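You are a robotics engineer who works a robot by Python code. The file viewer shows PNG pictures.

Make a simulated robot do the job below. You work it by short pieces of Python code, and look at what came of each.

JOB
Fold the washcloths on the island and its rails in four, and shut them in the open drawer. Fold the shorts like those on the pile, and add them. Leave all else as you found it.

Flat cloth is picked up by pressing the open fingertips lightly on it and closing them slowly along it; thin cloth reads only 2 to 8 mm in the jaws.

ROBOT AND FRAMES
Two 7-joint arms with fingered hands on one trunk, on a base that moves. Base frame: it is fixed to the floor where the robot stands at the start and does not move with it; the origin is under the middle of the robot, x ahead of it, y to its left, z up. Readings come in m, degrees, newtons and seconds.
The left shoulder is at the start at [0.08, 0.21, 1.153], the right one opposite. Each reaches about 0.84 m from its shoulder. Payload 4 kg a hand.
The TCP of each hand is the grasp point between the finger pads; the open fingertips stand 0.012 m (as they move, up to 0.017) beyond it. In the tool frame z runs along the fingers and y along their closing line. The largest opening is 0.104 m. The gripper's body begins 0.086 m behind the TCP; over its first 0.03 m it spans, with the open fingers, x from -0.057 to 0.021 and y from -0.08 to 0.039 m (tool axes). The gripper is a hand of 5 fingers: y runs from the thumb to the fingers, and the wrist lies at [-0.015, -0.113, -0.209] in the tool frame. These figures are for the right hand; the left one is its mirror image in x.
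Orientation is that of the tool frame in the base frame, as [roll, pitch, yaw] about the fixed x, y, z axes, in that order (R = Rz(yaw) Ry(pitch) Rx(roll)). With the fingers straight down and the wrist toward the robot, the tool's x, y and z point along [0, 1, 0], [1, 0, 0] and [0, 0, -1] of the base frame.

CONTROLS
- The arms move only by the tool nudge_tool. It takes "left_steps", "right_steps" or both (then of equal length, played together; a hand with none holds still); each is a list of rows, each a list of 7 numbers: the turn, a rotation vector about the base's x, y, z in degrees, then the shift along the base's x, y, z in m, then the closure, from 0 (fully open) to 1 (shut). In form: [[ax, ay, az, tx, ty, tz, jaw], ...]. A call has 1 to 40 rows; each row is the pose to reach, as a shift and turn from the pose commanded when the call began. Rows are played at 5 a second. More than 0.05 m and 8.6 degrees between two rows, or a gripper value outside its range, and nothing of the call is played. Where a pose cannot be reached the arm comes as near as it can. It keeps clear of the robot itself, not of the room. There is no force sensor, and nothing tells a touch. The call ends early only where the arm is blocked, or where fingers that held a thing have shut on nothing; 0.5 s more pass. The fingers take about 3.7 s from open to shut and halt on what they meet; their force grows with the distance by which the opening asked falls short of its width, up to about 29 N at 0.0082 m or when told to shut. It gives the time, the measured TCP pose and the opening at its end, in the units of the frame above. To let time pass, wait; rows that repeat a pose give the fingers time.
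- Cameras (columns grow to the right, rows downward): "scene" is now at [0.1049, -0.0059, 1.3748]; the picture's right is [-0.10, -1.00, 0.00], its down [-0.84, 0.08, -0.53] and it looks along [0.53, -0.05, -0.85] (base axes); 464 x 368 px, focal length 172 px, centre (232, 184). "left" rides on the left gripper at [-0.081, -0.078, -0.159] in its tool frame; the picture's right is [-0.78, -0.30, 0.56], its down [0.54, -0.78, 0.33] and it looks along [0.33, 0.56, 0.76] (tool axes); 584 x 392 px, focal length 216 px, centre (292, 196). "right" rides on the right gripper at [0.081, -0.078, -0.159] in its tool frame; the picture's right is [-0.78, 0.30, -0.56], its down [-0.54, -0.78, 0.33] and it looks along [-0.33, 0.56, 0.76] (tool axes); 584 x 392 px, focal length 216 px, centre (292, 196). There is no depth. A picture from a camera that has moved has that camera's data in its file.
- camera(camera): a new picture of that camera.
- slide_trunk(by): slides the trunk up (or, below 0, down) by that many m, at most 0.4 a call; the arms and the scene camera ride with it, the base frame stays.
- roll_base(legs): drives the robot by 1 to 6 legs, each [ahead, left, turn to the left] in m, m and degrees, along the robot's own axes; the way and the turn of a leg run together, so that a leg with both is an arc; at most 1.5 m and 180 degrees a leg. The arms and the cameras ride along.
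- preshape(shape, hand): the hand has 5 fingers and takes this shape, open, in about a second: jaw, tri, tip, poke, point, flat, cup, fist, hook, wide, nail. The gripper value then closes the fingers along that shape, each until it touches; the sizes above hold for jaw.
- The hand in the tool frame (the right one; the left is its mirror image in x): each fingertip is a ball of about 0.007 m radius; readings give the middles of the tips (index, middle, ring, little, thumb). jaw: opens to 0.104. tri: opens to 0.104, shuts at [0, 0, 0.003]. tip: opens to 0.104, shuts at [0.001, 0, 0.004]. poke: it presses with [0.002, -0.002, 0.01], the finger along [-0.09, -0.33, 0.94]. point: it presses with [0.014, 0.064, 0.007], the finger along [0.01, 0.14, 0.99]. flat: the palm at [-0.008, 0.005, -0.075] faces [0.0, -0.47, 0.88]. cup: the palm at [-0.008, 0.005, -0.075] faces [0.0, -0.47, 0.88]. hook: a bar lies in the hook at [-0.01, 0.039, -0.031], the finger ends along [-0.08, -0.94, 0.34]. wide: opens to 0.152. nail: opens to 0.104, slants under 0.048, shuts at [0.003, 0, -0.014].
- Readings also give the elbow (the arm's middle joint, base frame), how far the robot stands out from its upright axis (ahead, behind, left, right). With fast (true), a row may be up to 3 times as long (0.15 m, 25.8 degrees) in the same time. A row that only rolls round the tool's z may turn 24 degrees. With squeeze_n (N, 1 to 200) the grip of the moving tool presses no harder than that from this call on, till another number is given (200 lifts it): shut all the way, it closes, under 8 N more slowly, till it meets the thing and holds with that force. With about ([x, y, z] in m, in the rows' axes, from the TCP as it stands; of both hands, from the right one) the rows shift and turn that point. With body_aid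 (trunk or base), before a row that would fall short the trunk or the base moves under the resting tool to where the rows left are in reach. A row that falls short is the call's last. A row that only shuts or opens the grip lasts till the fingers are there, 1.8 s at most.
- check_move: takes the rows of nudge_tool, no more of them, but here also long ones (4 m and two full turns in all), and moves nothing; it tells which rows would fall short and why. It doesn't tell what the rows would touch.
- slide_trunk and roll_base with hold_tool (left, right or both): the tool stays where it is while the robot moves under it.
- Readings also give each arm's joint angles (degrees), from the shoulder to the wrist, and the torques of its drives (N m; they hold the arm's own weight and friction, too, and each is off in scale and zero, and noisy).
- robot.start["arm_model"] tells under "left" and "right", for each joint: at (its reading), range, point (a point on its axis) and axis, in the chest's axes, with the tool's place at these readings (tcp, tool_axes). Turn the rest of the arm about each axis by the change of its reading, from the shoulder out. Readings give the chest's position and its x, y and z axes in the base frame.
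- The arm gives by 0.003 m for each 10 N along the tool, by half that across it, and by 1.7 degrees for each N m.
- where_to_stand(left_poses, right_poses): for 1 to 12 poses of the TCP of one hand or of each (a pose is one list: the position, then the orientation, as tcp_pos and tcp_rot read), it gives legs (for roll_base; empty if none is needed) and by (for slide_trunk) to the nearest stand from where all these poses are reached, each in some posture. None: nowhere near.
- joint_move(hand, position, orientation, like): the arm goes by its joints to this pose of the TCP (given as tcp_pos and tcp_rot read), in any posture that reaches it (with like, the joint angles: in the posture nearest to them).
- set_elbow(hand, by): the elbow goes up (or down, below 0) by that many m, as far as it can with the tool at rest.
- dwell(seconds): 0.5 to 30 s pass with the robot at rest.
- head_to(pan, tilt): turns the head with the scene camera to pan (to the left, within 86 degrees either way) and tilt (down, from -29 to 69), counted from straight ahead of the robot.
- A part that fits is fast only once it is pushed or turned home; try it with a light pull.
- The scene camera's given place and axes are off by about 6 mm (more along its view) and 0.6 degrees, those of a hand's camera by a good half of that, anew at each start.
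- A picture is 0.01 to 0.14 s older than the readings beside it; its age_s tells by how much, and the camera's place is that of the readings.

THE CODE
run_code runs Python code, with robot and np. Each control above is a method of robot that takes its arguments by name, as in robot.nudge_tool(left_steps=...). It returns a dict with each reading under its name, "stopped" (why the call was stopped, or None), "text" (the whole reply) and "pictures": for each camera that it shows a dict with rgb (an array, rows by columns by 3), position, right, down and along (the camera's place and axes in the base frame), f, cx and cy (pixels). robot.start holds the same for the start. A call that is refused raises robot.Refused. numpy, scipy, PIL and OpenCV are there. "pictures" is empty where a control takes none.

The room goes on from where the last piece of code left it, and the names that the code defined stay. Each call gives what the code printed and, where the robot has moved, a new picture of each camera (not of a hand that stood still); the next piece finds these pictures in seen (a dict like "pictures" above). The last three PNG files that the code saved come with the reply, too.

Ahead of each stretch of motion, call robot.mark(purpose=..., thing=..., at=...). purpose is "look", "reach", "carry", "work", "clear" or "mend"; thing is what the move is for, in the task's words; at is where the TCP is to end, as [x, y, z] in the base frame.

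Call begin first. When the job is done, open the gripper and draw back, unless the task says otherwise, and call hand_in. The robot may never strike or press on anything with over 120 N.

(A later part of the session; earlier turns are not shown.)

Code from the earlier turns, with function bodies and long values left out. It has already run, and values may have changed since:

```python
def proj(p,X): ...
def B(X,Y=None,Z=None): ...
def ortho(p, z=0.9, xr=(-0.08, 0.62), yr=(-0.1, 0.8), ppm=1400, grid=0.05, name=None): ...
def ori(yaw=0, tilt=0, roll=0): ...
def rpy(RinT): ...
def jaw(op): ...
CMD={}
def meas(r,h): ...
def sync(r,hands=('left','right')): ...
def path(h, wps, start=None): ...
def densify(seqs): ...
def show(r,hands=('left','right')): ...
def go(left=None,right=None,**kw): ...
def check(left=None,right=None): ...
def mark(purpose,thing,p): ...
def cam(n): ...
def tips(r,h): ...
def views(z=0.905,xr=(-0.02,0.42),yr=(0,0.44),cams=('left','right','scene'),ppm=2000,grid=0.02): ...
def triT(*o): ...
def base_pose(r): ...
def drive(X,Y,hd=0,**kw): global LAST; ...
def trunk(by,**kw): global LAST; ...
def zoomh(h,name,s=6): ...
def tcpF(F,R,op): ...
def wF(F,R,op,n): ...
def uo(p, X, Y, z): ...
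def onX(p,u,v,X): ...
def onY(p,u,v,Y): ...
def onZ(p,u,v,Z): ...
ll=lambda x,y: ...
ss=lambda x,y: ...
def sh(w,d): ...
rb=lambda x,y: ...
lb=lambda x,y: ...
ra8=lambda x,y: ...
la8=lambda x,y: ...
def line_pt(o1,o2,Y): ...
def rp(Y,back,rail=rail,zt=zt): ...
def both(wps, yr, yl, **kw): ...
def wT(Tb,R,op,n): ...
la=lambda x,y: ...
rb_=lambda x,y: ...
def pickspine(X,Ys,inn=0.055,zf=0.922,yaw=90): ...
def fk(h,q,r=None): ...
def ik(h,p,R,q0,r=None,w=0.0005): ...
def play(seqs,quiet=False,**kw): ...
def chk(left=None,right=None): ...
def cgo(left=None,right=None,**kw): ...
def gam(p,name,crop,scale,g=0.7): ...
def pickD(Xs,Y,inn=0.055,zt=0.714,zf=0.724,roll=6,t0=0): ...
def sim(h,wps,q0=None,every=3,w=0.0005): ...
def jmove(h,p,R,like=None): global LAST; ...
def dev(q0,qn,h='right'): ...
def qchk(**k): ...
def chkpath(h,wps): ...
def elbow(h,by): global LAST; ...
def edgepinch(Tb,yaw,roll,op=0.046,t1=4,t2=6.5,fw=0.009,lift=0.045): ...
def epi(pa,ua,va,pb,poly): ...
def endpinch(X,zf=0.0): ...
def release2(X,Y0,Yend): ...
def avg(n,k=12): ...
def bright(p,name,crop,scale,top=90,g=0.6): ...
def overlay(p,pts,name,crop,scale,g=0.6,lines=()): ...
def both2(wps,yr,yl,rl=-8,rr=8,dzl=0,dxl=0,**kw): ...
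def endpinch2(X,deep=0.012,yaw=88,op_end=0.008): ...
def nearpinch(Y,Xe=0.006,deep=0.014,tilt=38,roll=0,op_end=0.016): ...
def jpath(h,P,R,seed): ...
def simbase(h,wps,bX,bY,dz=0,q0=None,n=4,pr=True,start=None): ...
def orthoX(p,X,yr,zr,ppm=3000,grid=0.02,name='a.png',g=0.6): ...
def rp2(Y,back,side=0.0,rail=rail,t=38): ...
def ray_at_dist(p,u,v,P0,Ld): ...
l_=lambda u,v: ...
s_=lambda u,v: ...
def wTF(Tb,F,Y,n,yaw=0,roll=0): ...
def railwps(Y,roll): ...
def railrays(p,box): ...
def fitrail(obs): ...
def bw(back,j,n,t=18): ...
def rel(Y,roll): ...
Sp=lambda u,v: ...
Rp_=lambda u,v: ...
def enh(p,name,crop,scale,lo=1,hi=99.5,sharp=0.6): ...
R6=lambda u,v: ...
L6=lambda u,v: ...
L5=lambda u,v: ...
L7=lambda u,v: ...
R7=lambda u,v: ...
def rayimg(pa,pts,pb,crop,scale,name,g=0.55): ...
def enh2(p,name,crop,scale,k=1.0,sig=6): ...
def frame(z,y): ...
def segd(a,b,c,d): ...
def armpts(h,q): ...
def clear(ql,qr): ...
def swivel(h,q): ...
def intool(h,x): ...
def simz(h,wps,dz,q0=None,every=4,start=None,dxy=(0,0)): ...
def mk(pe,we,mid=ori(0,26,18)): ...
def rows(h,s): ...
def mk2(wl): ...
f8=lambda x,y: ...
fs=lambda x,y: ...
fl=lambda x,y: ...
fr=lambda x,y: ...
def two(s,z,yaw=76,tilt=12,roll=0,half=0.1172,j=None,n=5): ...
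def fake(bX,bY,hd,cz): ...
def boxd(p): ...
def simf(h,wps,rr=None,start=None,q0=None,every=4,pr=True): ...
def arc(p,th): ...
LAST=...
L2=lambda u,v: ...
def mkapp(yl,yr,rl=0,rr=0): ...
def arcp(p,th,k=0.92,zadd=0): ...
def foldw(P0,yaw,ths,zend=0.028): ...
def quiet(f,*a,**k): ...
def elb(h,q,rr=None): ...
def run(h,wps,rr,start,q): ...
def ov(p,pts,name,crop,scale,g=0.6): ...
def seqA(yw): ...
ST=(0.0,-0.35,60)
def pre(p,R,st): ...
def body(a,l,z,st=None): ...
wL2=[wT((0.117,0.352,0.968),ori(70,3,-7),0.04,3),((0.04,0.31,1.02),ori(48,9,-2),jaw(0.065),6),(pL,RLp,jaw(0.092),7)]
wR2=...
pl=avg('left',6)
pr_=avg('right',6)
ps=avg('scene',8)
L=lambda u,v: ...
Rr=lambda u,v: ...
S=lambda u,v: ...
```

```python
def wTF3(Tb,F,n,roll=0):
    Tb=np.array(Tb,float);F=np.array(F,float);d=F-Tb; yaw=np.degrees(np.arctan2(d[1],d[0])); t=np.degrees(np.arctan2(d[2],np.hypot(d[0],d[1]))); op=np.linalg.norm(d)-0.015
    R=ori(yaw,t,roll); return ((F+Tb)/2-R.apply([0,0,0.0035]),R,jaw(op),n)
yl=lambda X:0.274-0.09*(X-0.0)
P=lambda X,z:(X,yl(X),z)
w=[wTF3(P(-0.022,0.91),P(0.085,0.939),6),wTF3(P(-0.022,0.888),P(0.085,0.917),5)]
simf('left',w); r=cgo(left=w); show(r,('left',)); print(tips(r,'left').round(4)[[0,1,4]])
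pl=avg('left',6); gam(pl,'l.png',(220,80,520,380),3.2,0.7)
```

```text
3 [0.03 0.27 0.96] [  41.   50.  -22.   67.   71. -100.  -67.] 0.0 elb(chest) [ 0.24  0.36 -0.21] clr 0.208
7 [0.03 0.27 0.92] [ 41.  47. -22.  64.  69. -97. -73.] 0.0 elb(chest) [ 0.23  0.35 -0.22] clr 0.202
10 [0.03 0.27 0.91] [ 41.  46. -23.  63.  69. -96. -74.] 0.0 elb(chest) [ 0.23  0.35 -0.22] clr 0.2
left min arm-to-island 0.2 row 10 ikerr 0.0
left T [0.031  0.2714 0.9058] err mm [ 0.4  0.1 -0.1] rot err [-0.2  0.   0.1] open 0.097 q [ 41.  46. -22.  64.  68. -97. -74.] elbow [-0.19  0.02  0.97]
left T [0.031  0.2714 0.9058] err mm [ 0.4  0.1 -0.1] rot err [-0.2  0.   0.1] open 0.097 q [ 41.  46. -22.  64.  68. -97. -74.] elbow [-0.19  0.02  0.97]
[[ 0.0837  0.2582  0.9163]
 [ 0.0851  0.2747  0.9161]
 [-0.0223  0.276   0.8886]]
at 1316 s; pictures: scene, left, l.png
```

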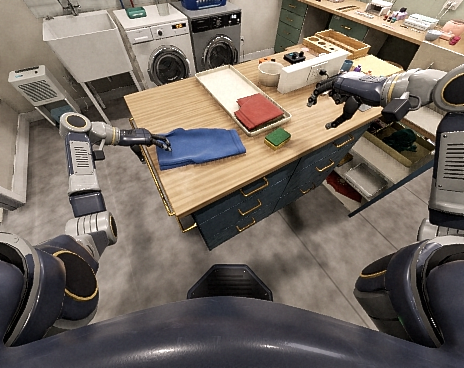

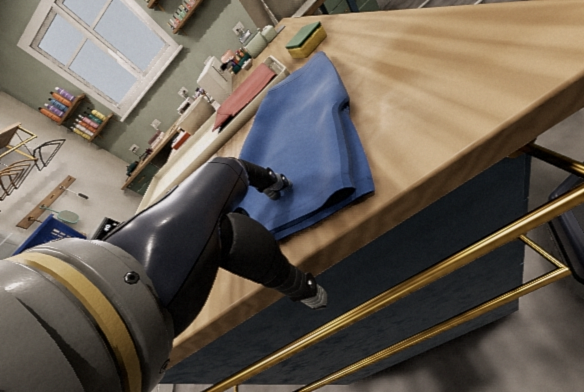

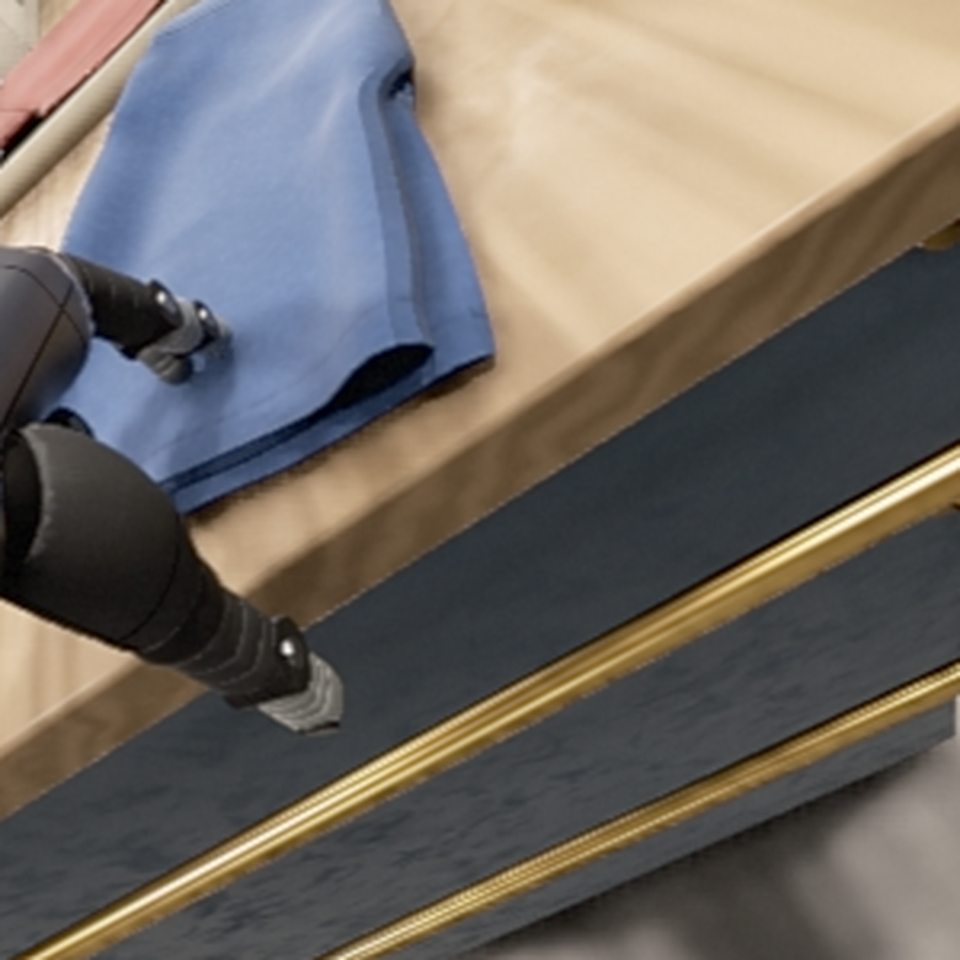

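```python
mark('work','shorts',(0.0,0.275,0.91))
w=[wTF3(P(-0.022,0.886),P(0.085,0.9145),2),wTF3(P(-0.033,0.883),P(0.06,0.9145),6)]
r=cgo(left=w); show(r,('left',)); print(tips(r,'left').round(4)[[0,1,4]])
pl=avg('left',6); gam(pl,'l.png',(220,80,520,380),3.2,0.7); ps=avg('scene',6); ortho(ps,z=0.922,xr=(-0.08,0.45),yr=(0.0,0.45),ppm=1500,name='o.png')
```

```text
left T [0.0128 0.2729 0.9027] err mm [ 0.4 -0.   0.6] rot err [0.1 0.1 0. ] open 0.0793 q [ 43.  45. -20.  62.  71. -98. -78.] elbow [-0.19  0.02  0.97]
left T [0.0128 0.2729 0.9027] err mm [ 0.4 -0.   0.6] rot err [0.1 0.1 0. ] open 0.0793 q [ 43.  45. -20.  62.  71. -98. -78.] elbow [-0.19  0.02  0.97]
[[ 0.0556  0.2611  0.912 ]
 [ 0.0551  0.2769  0.9133]
 [-0.0212  0.2755  0.8855]]
at 1318 s; pictures: scene, left, l.png, o.png
```

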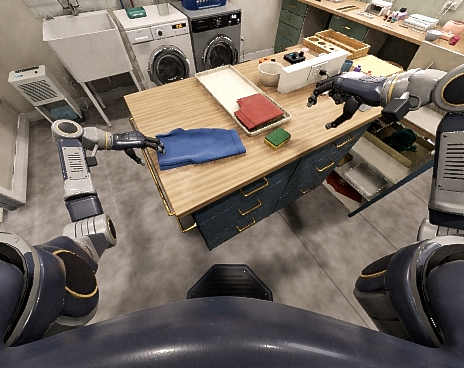

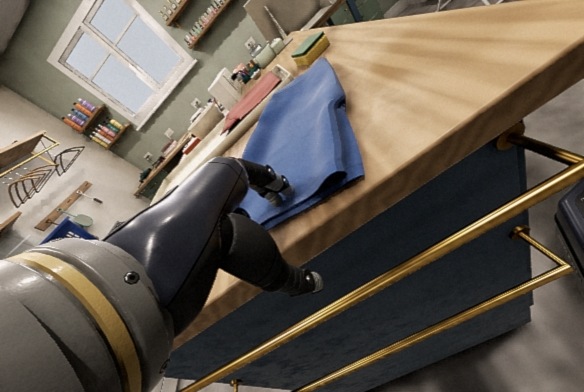

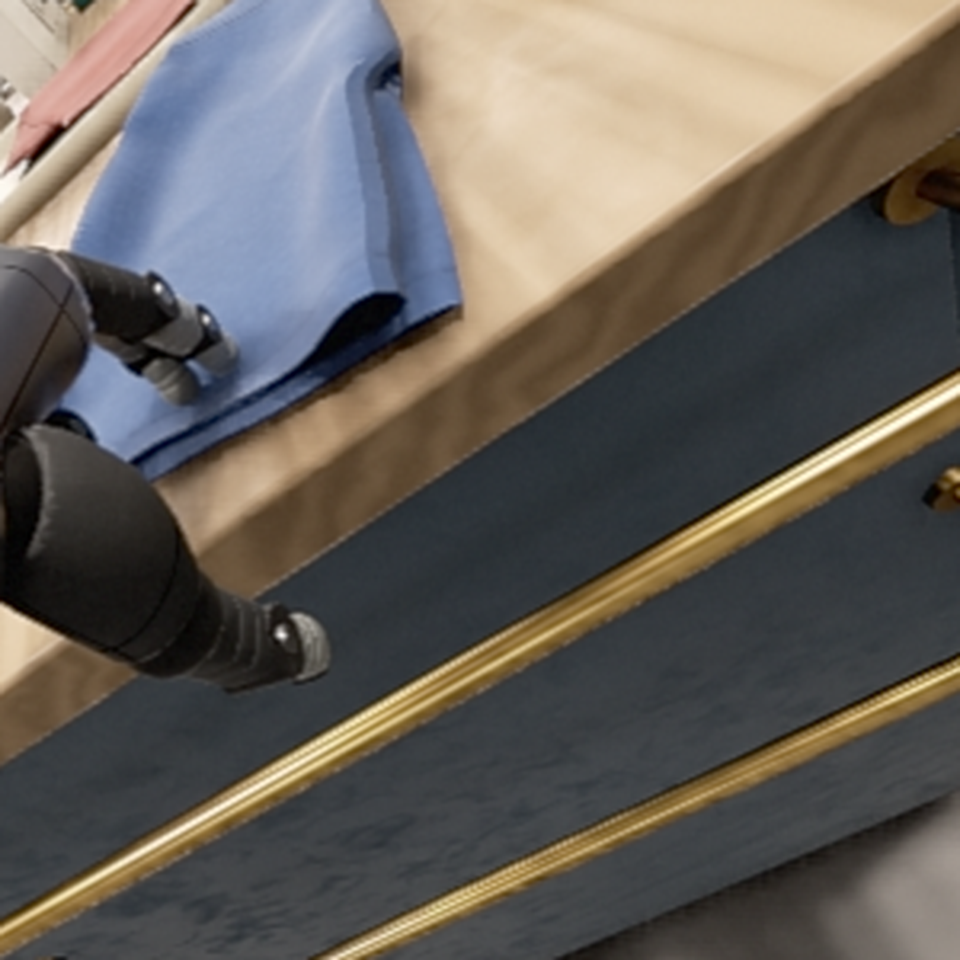

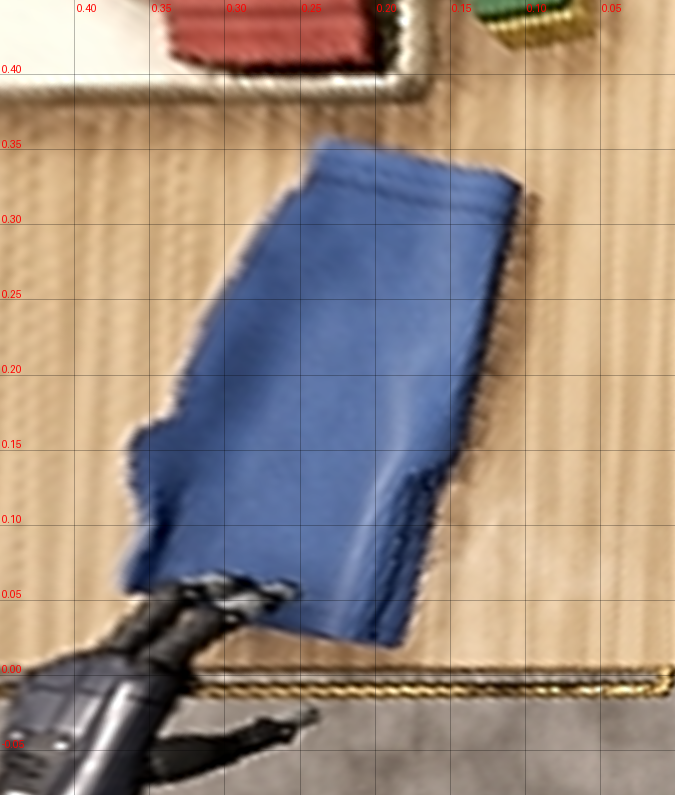

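```python
print(np.array(r['left_fingertips'])[[0,1,4]],CMD['left'][2])
mark('mend','shorts',(0.03,0.272,0.905))
w=[wTF3(P(-0.030,0.893),P(0.062,0.925),2),wTF3(P(-0.024,0.891),P(0.078,0.923),3),wTF3(P(-0.024,0.882),P(0.080,0.9105),4)]
r=cgo(left=w); show(r,('left',)); print(tips(r,'left').round(4)[[0,1,4]],np.array(r['left_fingertips'])[[0,1,4]])
```

```text
[[-0.0079  0.0444  0.005 ]
 [ 0.0078  0.043   0.0032]
 [-0.0004 -0.0377  0.0055]] 0.19667342896490647
left T [0.0274 0.2715 0.9007] err mm [ 0.4 -0.1  1.1] rot err [ 0.1 -0.3  0. ] open 0.094 q [ 41.  45. -21.  63.  68. -97. -75.] elbow [-0.19  0.02  0.97]
left T [0.0274 0.2715 0.9007] err mm [ 0.4 -0.1  1.1] rot err [ 0.1 -0.3  0. ] open 0.094 q [ 41.  45. -21.  63.  68. -97. -75.] elbow [-0.19  0.02  0.97]
[[ 0.0795  0.2573  0.9106]
 [ 0.0805  0.2753  0.9117]
 [-0.0234  0.2761  0.8835]] [[-0.0095  0.0538  0.0047]
 [ 0.0085  0.0535  0.0035]
 [ 0.     -0.0538  0.0028]]
at 1321 s; pictures: scene, left
```

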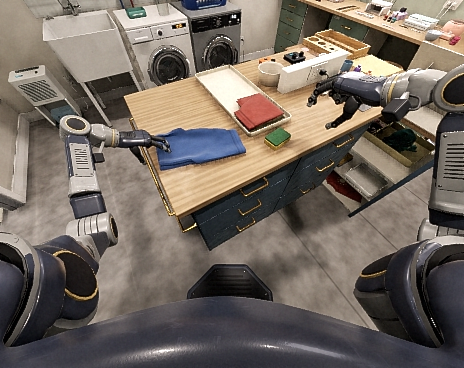

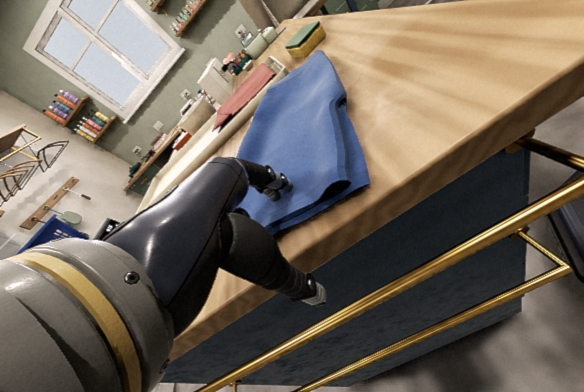

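```python
p,R,j=CMD['left']
r=cgo(left=[(p+[-0.002,0,-0.0008],R,j,1),(p+[-0.018,0.0016,-0.0008],R,j,5)]); show(r,('left',)); print(tips(r,'left').round(4)[[0,1,4]],np.array(r['left_fingertips'])[[0,1,4]])
pl=avg('left',6); gam(pl,'l.png',(220,80,520,380),3.2,0.7); ps=avg('scene',6); ortho(ps,z=0.922,xr=(-0.08,0.45),yr=(0.0,0.45),ppm=1500,name='o.png')
```

```text
left T [0.0101 0.2728 0.9   ] err mm [ 1.  -0.4  1.2] rot err [ 0.1 -0.4 -0.1] open 0.095 q [ 43.  45. -20.  63.  69. -98. -77.] elbow [-0.19  0.02  0.97]
left T [0.0101 0.2728 0.9   ] err mm [ 1.  -0.4  1.2] rot err [ 0.1 -0.4 -0.1] open 0.095 q [ 43.  45. -20.  63.  69. -98. -77.] elbow [-0.19  0.02  0.97]
[[ 0.062   0.2585  0.91  ]
 [ 0.0653  0.2776  0.9111]
 [-0.0408  0.2774  0.8827]] [[-0.0095  0.0538  0.0047]
 [ 0.0098  0.0555  0.0041]
 [ 0.     -0.0538  0.0028]]
at 1322 s; pictures: scene, left, l.png, o.png
```

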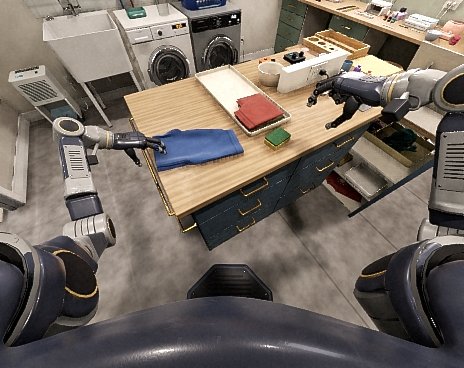

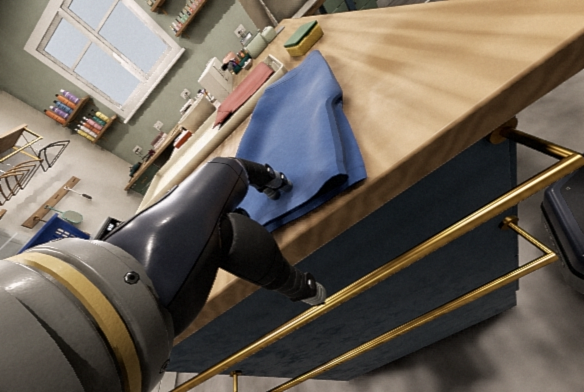

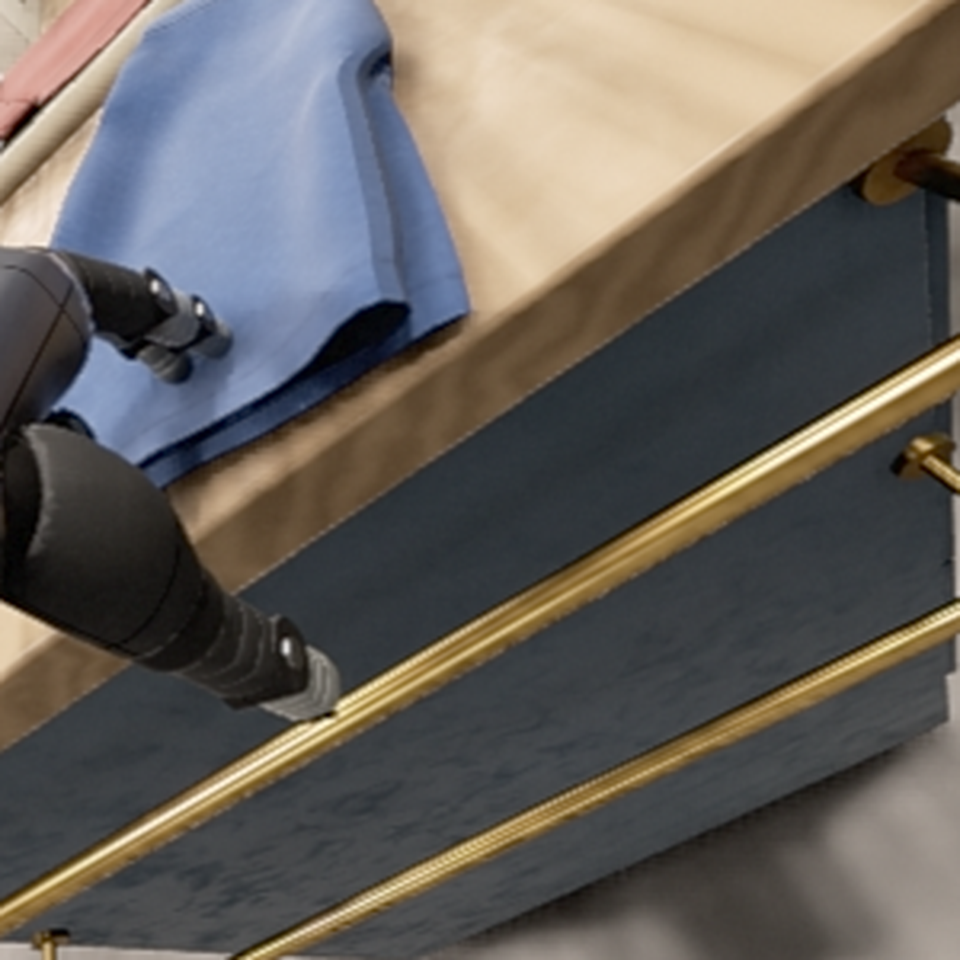

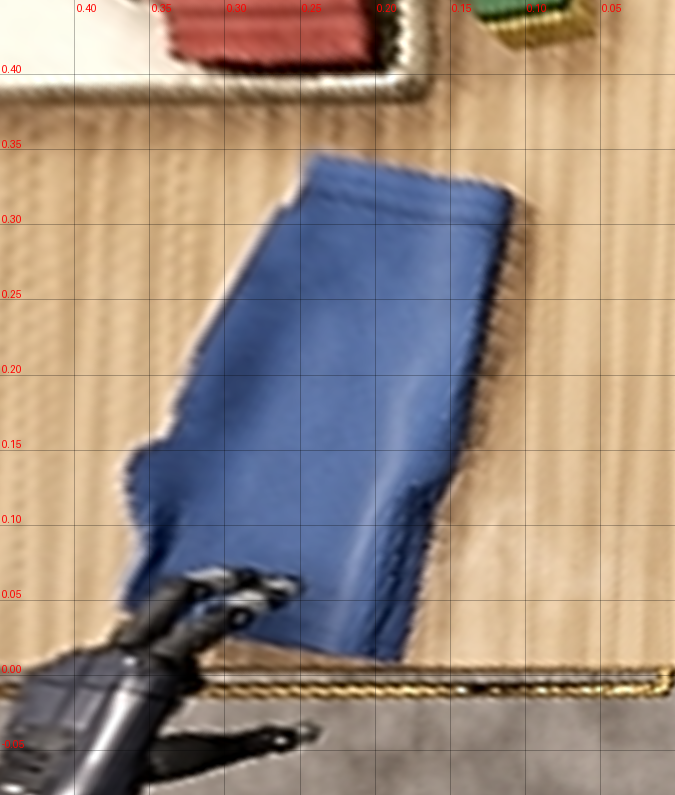

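```python
mark('work','shorts',(-0.035,0.277,0.9))
p,R,j=CMD['left']
r=cgo(left=[(p+[-0.046,0.004,-0.0003],R,j,10)]); show(r,('left',)); print(tips(r,'left').round(4)[[0,1,4]])
pl=avg('left',6); gam(pl,'l.png',(220,80,520,380),3.2,0.7); ps=avg('scene',6); ortho(ps,z=0.915,xr=(-0.1,0.43),yr=(0.0,0.45),ppm=1500,name='o.png')
```

```text
left T [-0.0366  0.2767  0.9005] err mm [ 0.3 -0.5  2. ] rot err [-0.1 -0.3 -0.1] open 0.0948 q [  48.   47.  -21.   60.   70. -102.  -81.] elbow [-0.21  0.02  0.98]
left T [-0.0366  0.2767  0.9005] err mm [ 0.3 -0.5  2. ] rot err [-0.1 -0.3 -0.1] open 0.0948 q [  48.   47.  -21.   60.   70. -102.  -81.] elbow [-0.21  0.02  0.98]
[[ 0.0154  0.2624  0.9105]
 [ 0.0157  0.2796  0.9111]
 [-0.0875  0.2813  0.8833]]
at 1325 s; pictures: scene, left, l.png, o.png
```

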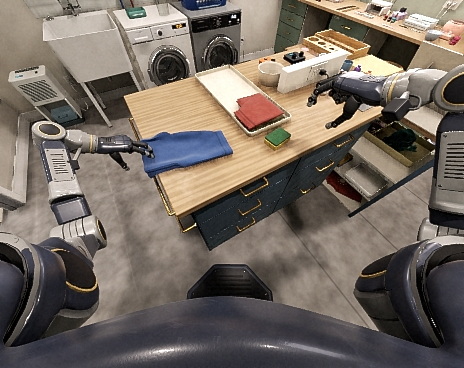

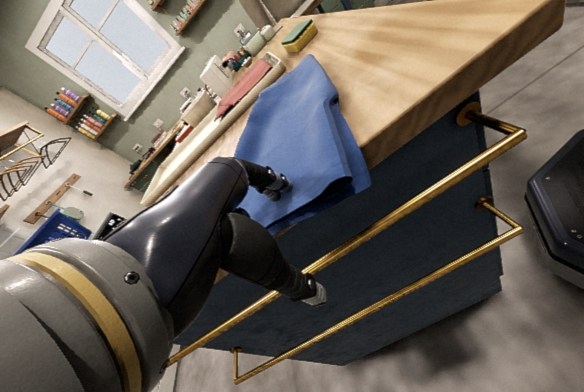

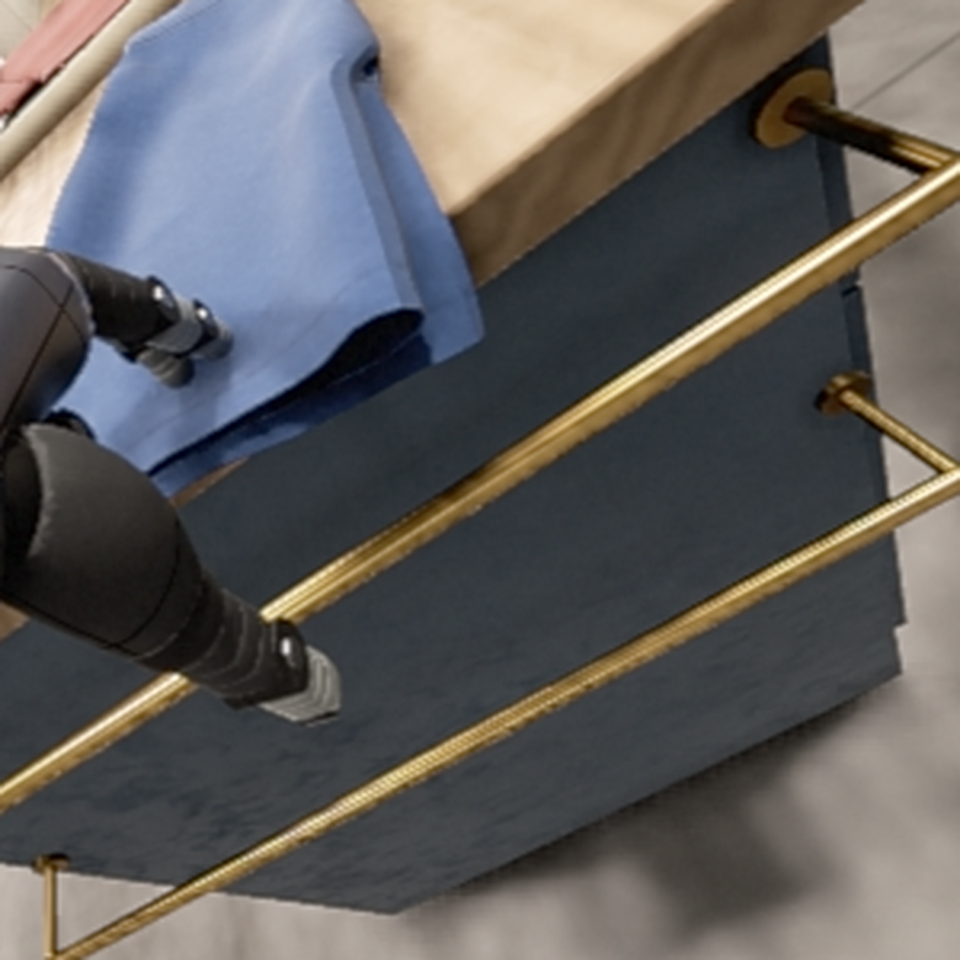

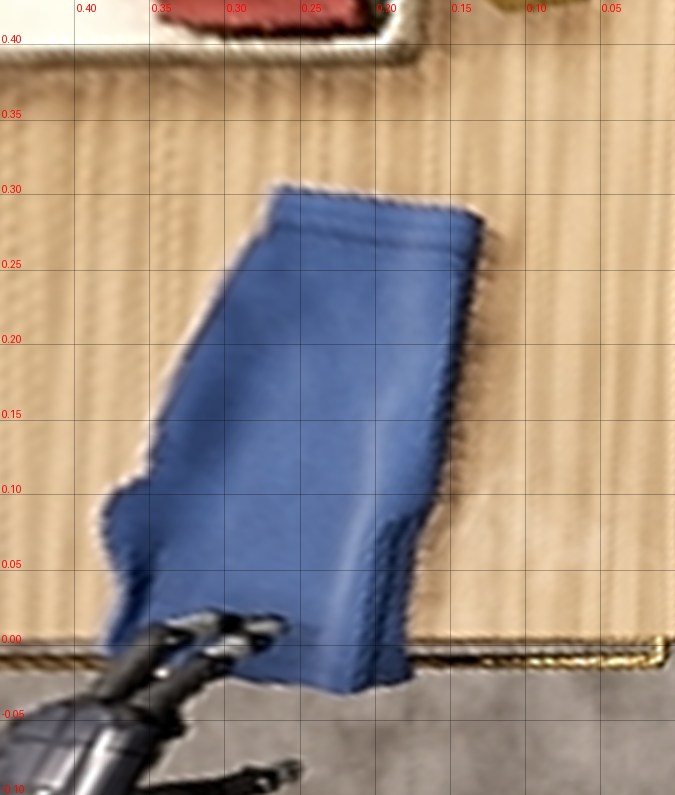

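```python
L=lambda u,v:(pl,220+u/3.2,80+v/3.2)
for o in [L(452,214),L(600,105),L(720,15)]: print('top edge',onZ(*o,0.9).round(3))
for o in [L(480,284),L(700,130),L(850,10),L(240,463),L(5,635)]: print('bottom edge',onZ(*o,0.866).round(3))
for o in [L(175,495),L(250,460),L(340,410),L(483,338)]: print('bottom hem',onX(*o,-0.016).round(3),onX(*o,-0.022).round(3))
for o in [L(150,472),L(250,412)]: print('top hem',onX(*o,-0.022).round(3))
```

```text
top edge [0.006 0.184 0.9  ]
top edge [0.004 0.138 0.9  ]
top edge [0.004 0.104 0.9  ]
bottom edge [0.011 0.187 0.866]
bottom edge [0.009 0.113 0.866]
bottom edge [0.013 0.066 0.866]
bottom edge [0.01  0.289 0.866]
bottom edge [0.009 0.415 0.866]
bottom hem [-0.016  0.299  0.896] [-0.022  0.295  0.902]
bottom hem [-0.016  0.274  0.889] [-0.022  0.271  0.895]
bottom hem [-0.016  0.243  0.884] [-0.022  0.242  0.89 ]
bottom hem [-0.016  0.198  0.874] [-0.022  0.198  0.881]
top hem [-0.022  0.293  0.915]
top hem [-0.022  0.26   0.91 ]
at 1325 s; pictures: none, as the robot has not moved
```

```python
mark('reach','shorts',(0.003,0.283,0.917))
yl=lambda X:0.283-0.09*X
w=[wTF3((-0.083,0.283,0.888),(0.017,0.273,0.922),2),wTF3(P(-0.04,0.873),P(0.036,0.925),5),wTF3(P(-0.010,0.873),P(0.046,0.925),4),wTF3(P(-0.016,0.887),P(0.036,0.934),3),wTF3(P(-0.014,0.901),P(0.029,0.937),3),wTF3(P(-0.006,0.911),P(0.03,0.940),3)]
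simf('left',w); r=cgo(left=w); show(r,('left',)); print(tips(r,'left').round(4)[[0,1,4]])
pl=avg('left',6); gam(pl,'l.png',(220,80,440,330),3.8,0.6)
```

```text
3 [-0.02  0.28  0.91] [  47.   47.  -18.   54.   76. -101.  -85.] 0.0 elb(chest) [ 0.21  0.37 -0.22] clr 0.22
7 [0.   0.28 0.9 ] [ 44.  46. -14.  47.  83. -99. -91.] 0.0 elb(chest) [ 0.22  0.35 -0.22] clr 0.207
11 [0.01 0.28 0.9 ] [ 43.  45. -11.  44.  87. -99. -93.] 0.0 elb(chest) [ 0.22  0.35 -0.22] clr 0.2
15 [0.01 0.28 0.92] [  44.   46.  -12.   47.   86. -100.  -90.] 0.0 elb(chest) [ 0.22  0.35 -0.22] clr 0.205
19 [0.01 0.28 0.93] [  44.   46.  -12.   50.   85. -100.  -87.] 0.0 elb(chest) [ 0.22  0.35 -0.22] clr 0.204
left min arm-to-island 0.199 row 10 ikerr 0.0
left T [0.0103 0.2825 0.9284] err mm [0.5 0.4 0.2] rot err [ 0.1 -0.2  0.2] open 0.031 q [  44.   45.  -12.   52.   85. -100.  -86.] elbow [-0.19  0.02  0.97]
left T [0.0103 0.2825 0.9284] err mm [0.5 0.4 0.2] rot err [ 0.1 -0.2  0.2] open 0.031 q [  44.   45.  -12.   52.   85. -100.  -86.] elbow [-0.19  0.02  0.97]
[[0.0274 0.2728 0.9392]
 [0.0283 0.2899 0.9397]
 [0.0002 0.2827 0.9188]]
at 1330 s; pictures: scene, left, l.png
```

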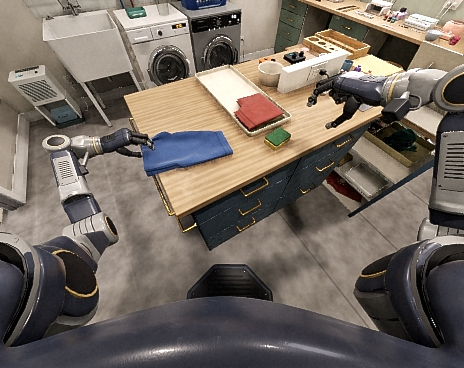

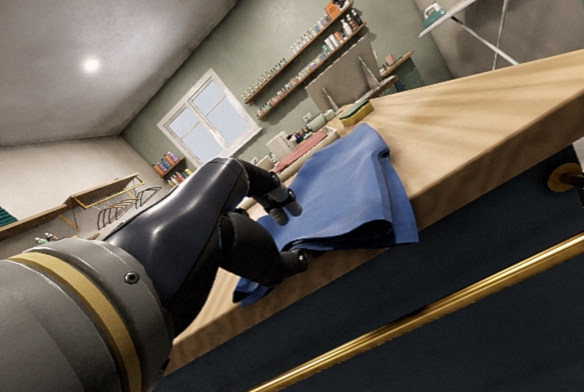

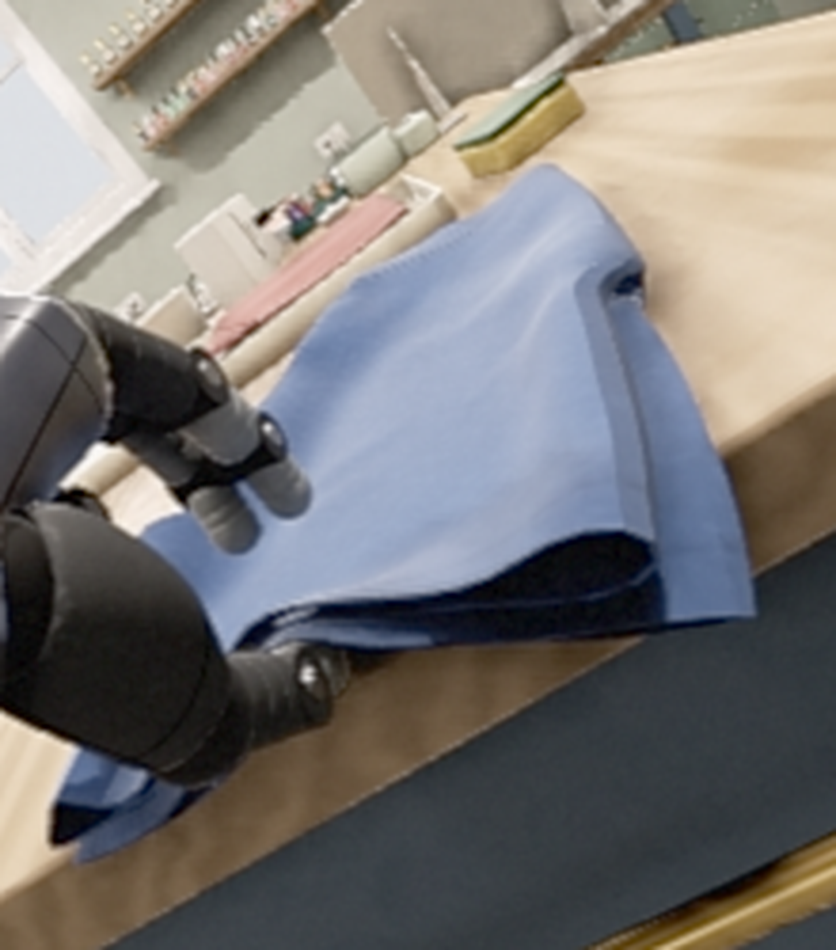

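```python
L=lambda u,v:(pl,220+u/3.8,80+v/3.8)
for uv in [(232,650),(250,628),(275,614),(320,603),(400,588),(290,642),(330,648),(320,672),(312,678),(345,672),(230,700)]: print(uv,onY(*L(*uv),0.283).round(3))
print(proj(pl,B(tips(r,'left')[4]))*3.8-np.array([220,80])*3.8)
```

```text
(232, 650) [-0.026  0.283  0.94 ]
(250, 628) [-0.014  0.283  0.936]
(275, 614) [0.    0.283 0.929]
(320, 603) [0.027 0.283 0.912]
(400, 588) [0.097 0.283 0.866]
(290, 642) [-0.004  0.283  0.923]
(330, 648) [0.012 0.283 0.908]
(320, 672) [-0.002  0.283  0.912]
(312, 678) [-0.008  0.283  0.915]
(345, 672) [0.009 0.283 0.902]
(230, 700) [-0.039  0.283  0.938]
[303.6308 644.816 ]
at 1330 s; pictures: none, as the robot has not moved
```

```python
Rh=ori(-5,38,0); w3=wT((-0.001,0.283,0.912),Rh,0.008,5)
r=cgo(left=[w3,(w3[0]+[0,0,0.0005],Rh,1,2),(None,None,1,2)]); show(r,('left',)); print(tips(r,'left').round(4)[[0,1,4]])
pl=avg('left',6); gam(pl,'l.png',(220,80,440,330),3.8,0.6); ps=avg('scene',8); ortho(ps,z=0.92,xr=(-0.1,0.43),yr=(0.0,0.45),ppm=1500,name='o.png'); pr_=avg('right',6); ortho(pr_,z=0.92,xr=(-0.1,0.43),yr=(0.0,0.45),ppm=1500,name='or.png')
```

```text
left T [0.0057 0.2825 0.9213] err mm [-0.1  0.1 -0.3] rot err [-0.1  0.2 -0. ] open 0.0057 q [  44.   45.  -12.   51.   84. -100.  -87.] elbow [-0.19  0.02  0.97]
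left T [0.0057 0.2825 0.9213] err mm [-0.1  0.1 -0.3] rot err [-0.1  0.2 -0. ] open 0.0057 q [  44.   45.  -12.   51.   84. -100.  -87.] elbow [-0.19  0.02  0.97]
[[0.0137 0.2726 0.9231]
 [0.0138 0.2916 0.9238]
 [0.0014 0.2823 0.9152]]
at 1332 s; pictures: scene, left, l.png, o.png, or.png
```

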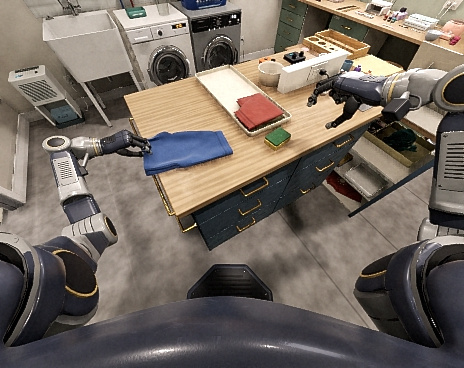

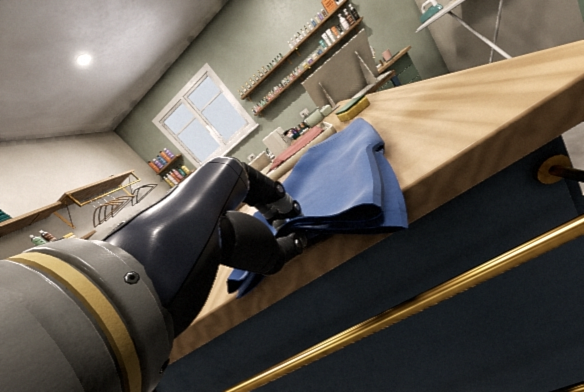

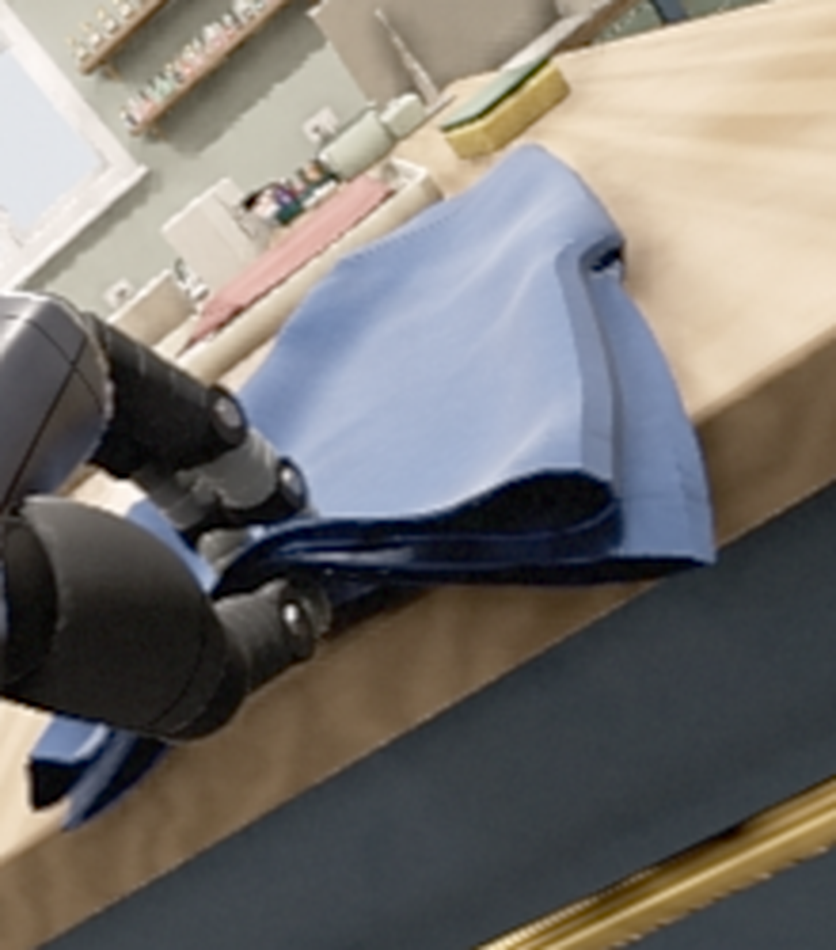

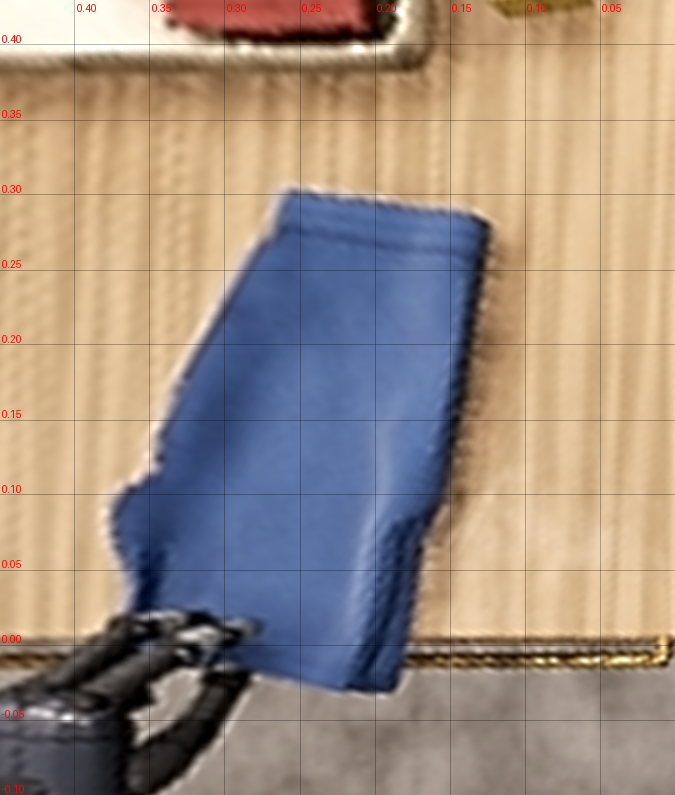

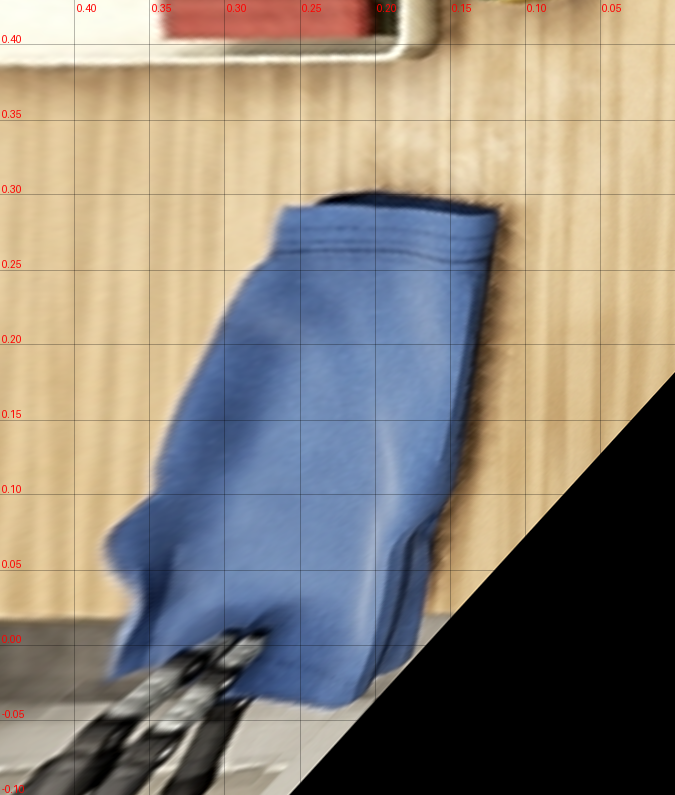

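```python
uu=np.array([0.991,-0.131,0]);nn=np.array([0.131,0.991,0])
UN=lambda u,n,z:u*uu+n*nn+[0,0,z]
def hemarc(th,t,n,r0=0.115,uf=0.084,k=0.93,za=0.0): return (UN(uf-r0*np.cos(np.radians(th)),0.281,0.915+r0*k*np.sin(np.radians(th))+za),ori(-7,t,0),1,n)
w1=[hemarc(25,33,4),hemarc(55,22,4),hemarc(90,6,5),hemarc(115,-10,4,r0=0.112,za=0.006)]
w2=[hemarc(145,-20,4,r0=0.105,za=0.012),(UN(0.185,0.281,0.947),ori(-7,-20,0),1,5)]
print([np.round(x[0],3) for x in w1+w2]); simf('left',w1+w2); print(chk(w1+w2))
mark('work','shorts',w2[-1][0])
r=cgo(left=w1); show(r,('left',))
pl=avg('left',6); gam(pl,'l.png',(150,60,584,392),2.2,0.6); ps=avg('scene',8); gam(ps,'s.png',(110,80,265,185),6,0.8); pr_=avg('right',6); gam(pr_,'r.png',(0,0,240,220),4,0.7)
```

```text
[array([0.017, 0.281, 0.96 ]), array([0.055, 0.276, 1.003]), array([0.12 , 0.267, 1.022]), array([0.167, 0.261, 1.015]), array([0.205, 0.256, 0.983]), array([0.22 , 0.254, 0.947])]
3 [0.02 0.28 0.96] [  42.   49.  -13.   55.   82. -102.  -80.] 0.0 elb(chest) [ 0.23  0.36 -0.21] clr 0.208
7 [0.05 0.28 1.  ] [  38.   55.  -18.   63.   77. -101.  -66.] 0.0 elb(chest) [ 0.26  0.36 -0.19] clr 0.207
11 [0.11 0.27 1.02] [ 30.  62. -24.  64.  69. -99. -56.] 0.0 elb(chest) [ 0.29  0.35 -0.16] clr 0.203
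15 [0.16 0.26 1.02] [  21.   70.  -32.   56.   61. -100.  -48.] 0.0 elb(chest) [ 0.33  0.32 -0.12] clr 0.207
19 [0.2  0.26 0.99] [ 11.  76. -38.  44.  55. -97. -46.] 0.0 elb(chest) [ 0.36  0.27 -0.09] clr 0.214
23 [0.22 0.25 0.96] [  7.  75. -40.  38.  53. -93. -47.] 0.0 elb(chest) [ 0.36  0.26 -0.09] clr 0.206
25 [0.22 0.25 0.95] [  6.  74. -41.  38.  53. -92. -47.] 0.0 elb(chest) [ 0.36  0.25 -0.1 ] clr 0.202
left min arm-to-island 0.202 row 25 ikerr 0.0
True
left T [0.1674 0.2612 1.0159] err mm [ 0.4 -0.   0.5] rot err [0.3 0.1 0.2] open 0.0035 q [  18.   72.  -34.   55.   59. -100.  -46.] elbow [-0.09  0.1   1.09]
left T [0.1674 0.2612 1.0159] err mm [ 0.4 -0.   0.5] rot err [0.3 0.1 0.2] open 0.0035 q [  18.   72.  -34.   55.   59. -100.  -46.] elbow [-0.09  0.1   1.09]
at 1337 s; pictures: scene, left, l.png, s.png, r.png
```

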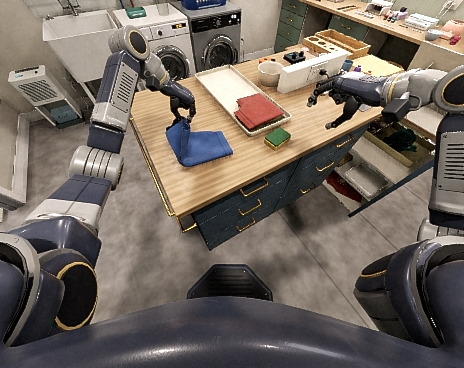

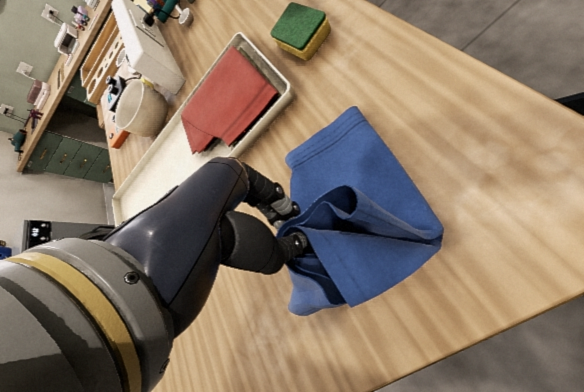

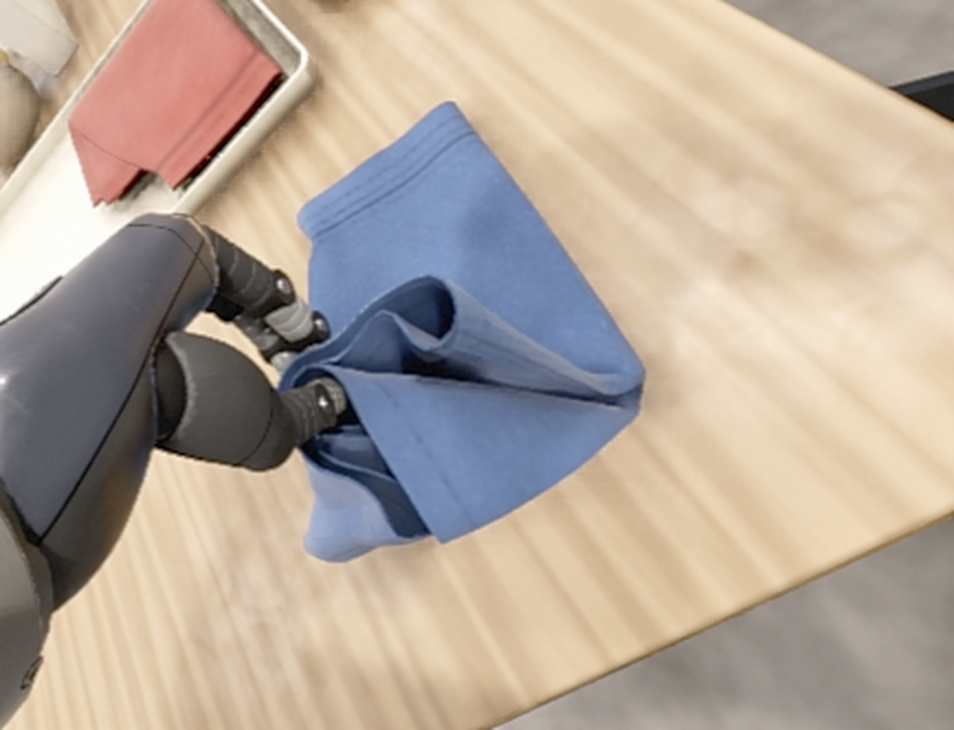

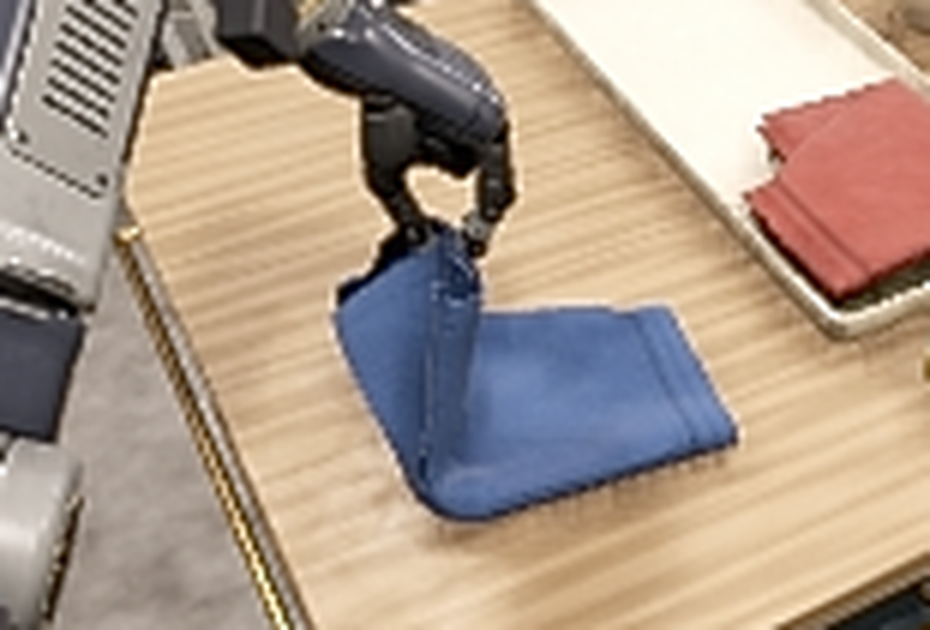

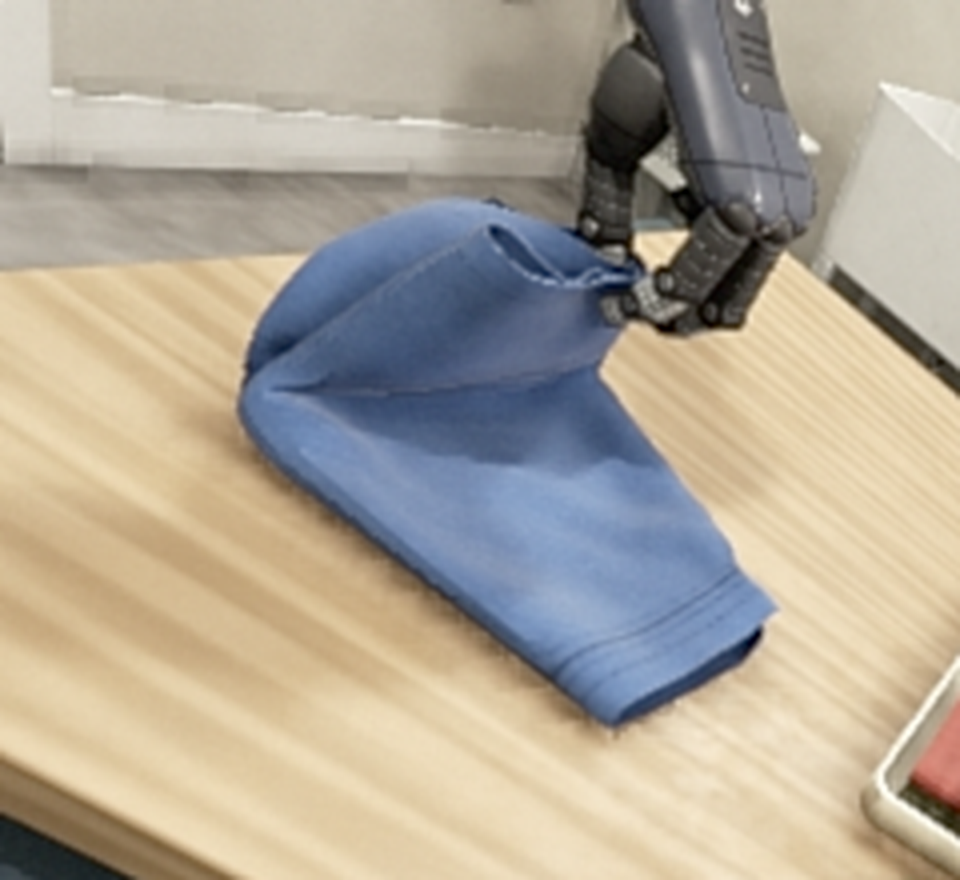

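```python
pl=avg('left',10); gam(pl,'l.png',(265,160,455,330),5,0.55); ps=avg('scene',14); gam(ps,'s.png',(150,100,245,175),10,0.6)
L=lambda u,v:(pl,150+u/2.2,60+v/2.2); S=lambda u,v:(ps,110+u/6,80+v/6); Rr=lambda u,v:(pr_,u/4,v/4)
print('inner bottom corner',triT(L(443,541),S(337,315)))
print('inner top corner',triT(L(452,290),Rr(490,225)))
print('crotch',triT(L(640,400),Rr(243,400)))
print('band',triT(L(452,101),Rr(615,727)),triT(L(300,212),Rr(778,607)))
print('bump on z',[onZ(*L(315,555),z).round(3) for z in (0.92,0.94,0.96)])
print('outer corner on z',[onZ(*L(425,535),z).round(3) for z in (0.96,0.98,1.0)])
```

```text
inner bottom corner (array([0.096, 0.252, 1.01 ]), [0.0036, 0.0036])
inner top corner (array([0.152, 0.192, 1.044]), [0.004, 0.004])
crotch (array([0.097, 0.166, 0.918]), [0.0046, 0.0046])
band (array([0.29 , 0.128, 0.915]), [0.0033, 0.0033]) (array([0.296, 0.243, 0.934]), [0.0013, 0.0013])
bump on z [array([0.122, 0.358, 0.92 ]), array([0.121, 0.345, 0.94 ]), array([0.12 , 0.332, 0.96 ])]
outer corner on z [array([0.102, 0.276, 0.96 ]), array([0.103, 0.268, 0.98 ]), array([0.103, 0.26 , 1.   ])]
at 1337 s; pictures: l.png, s.png
```

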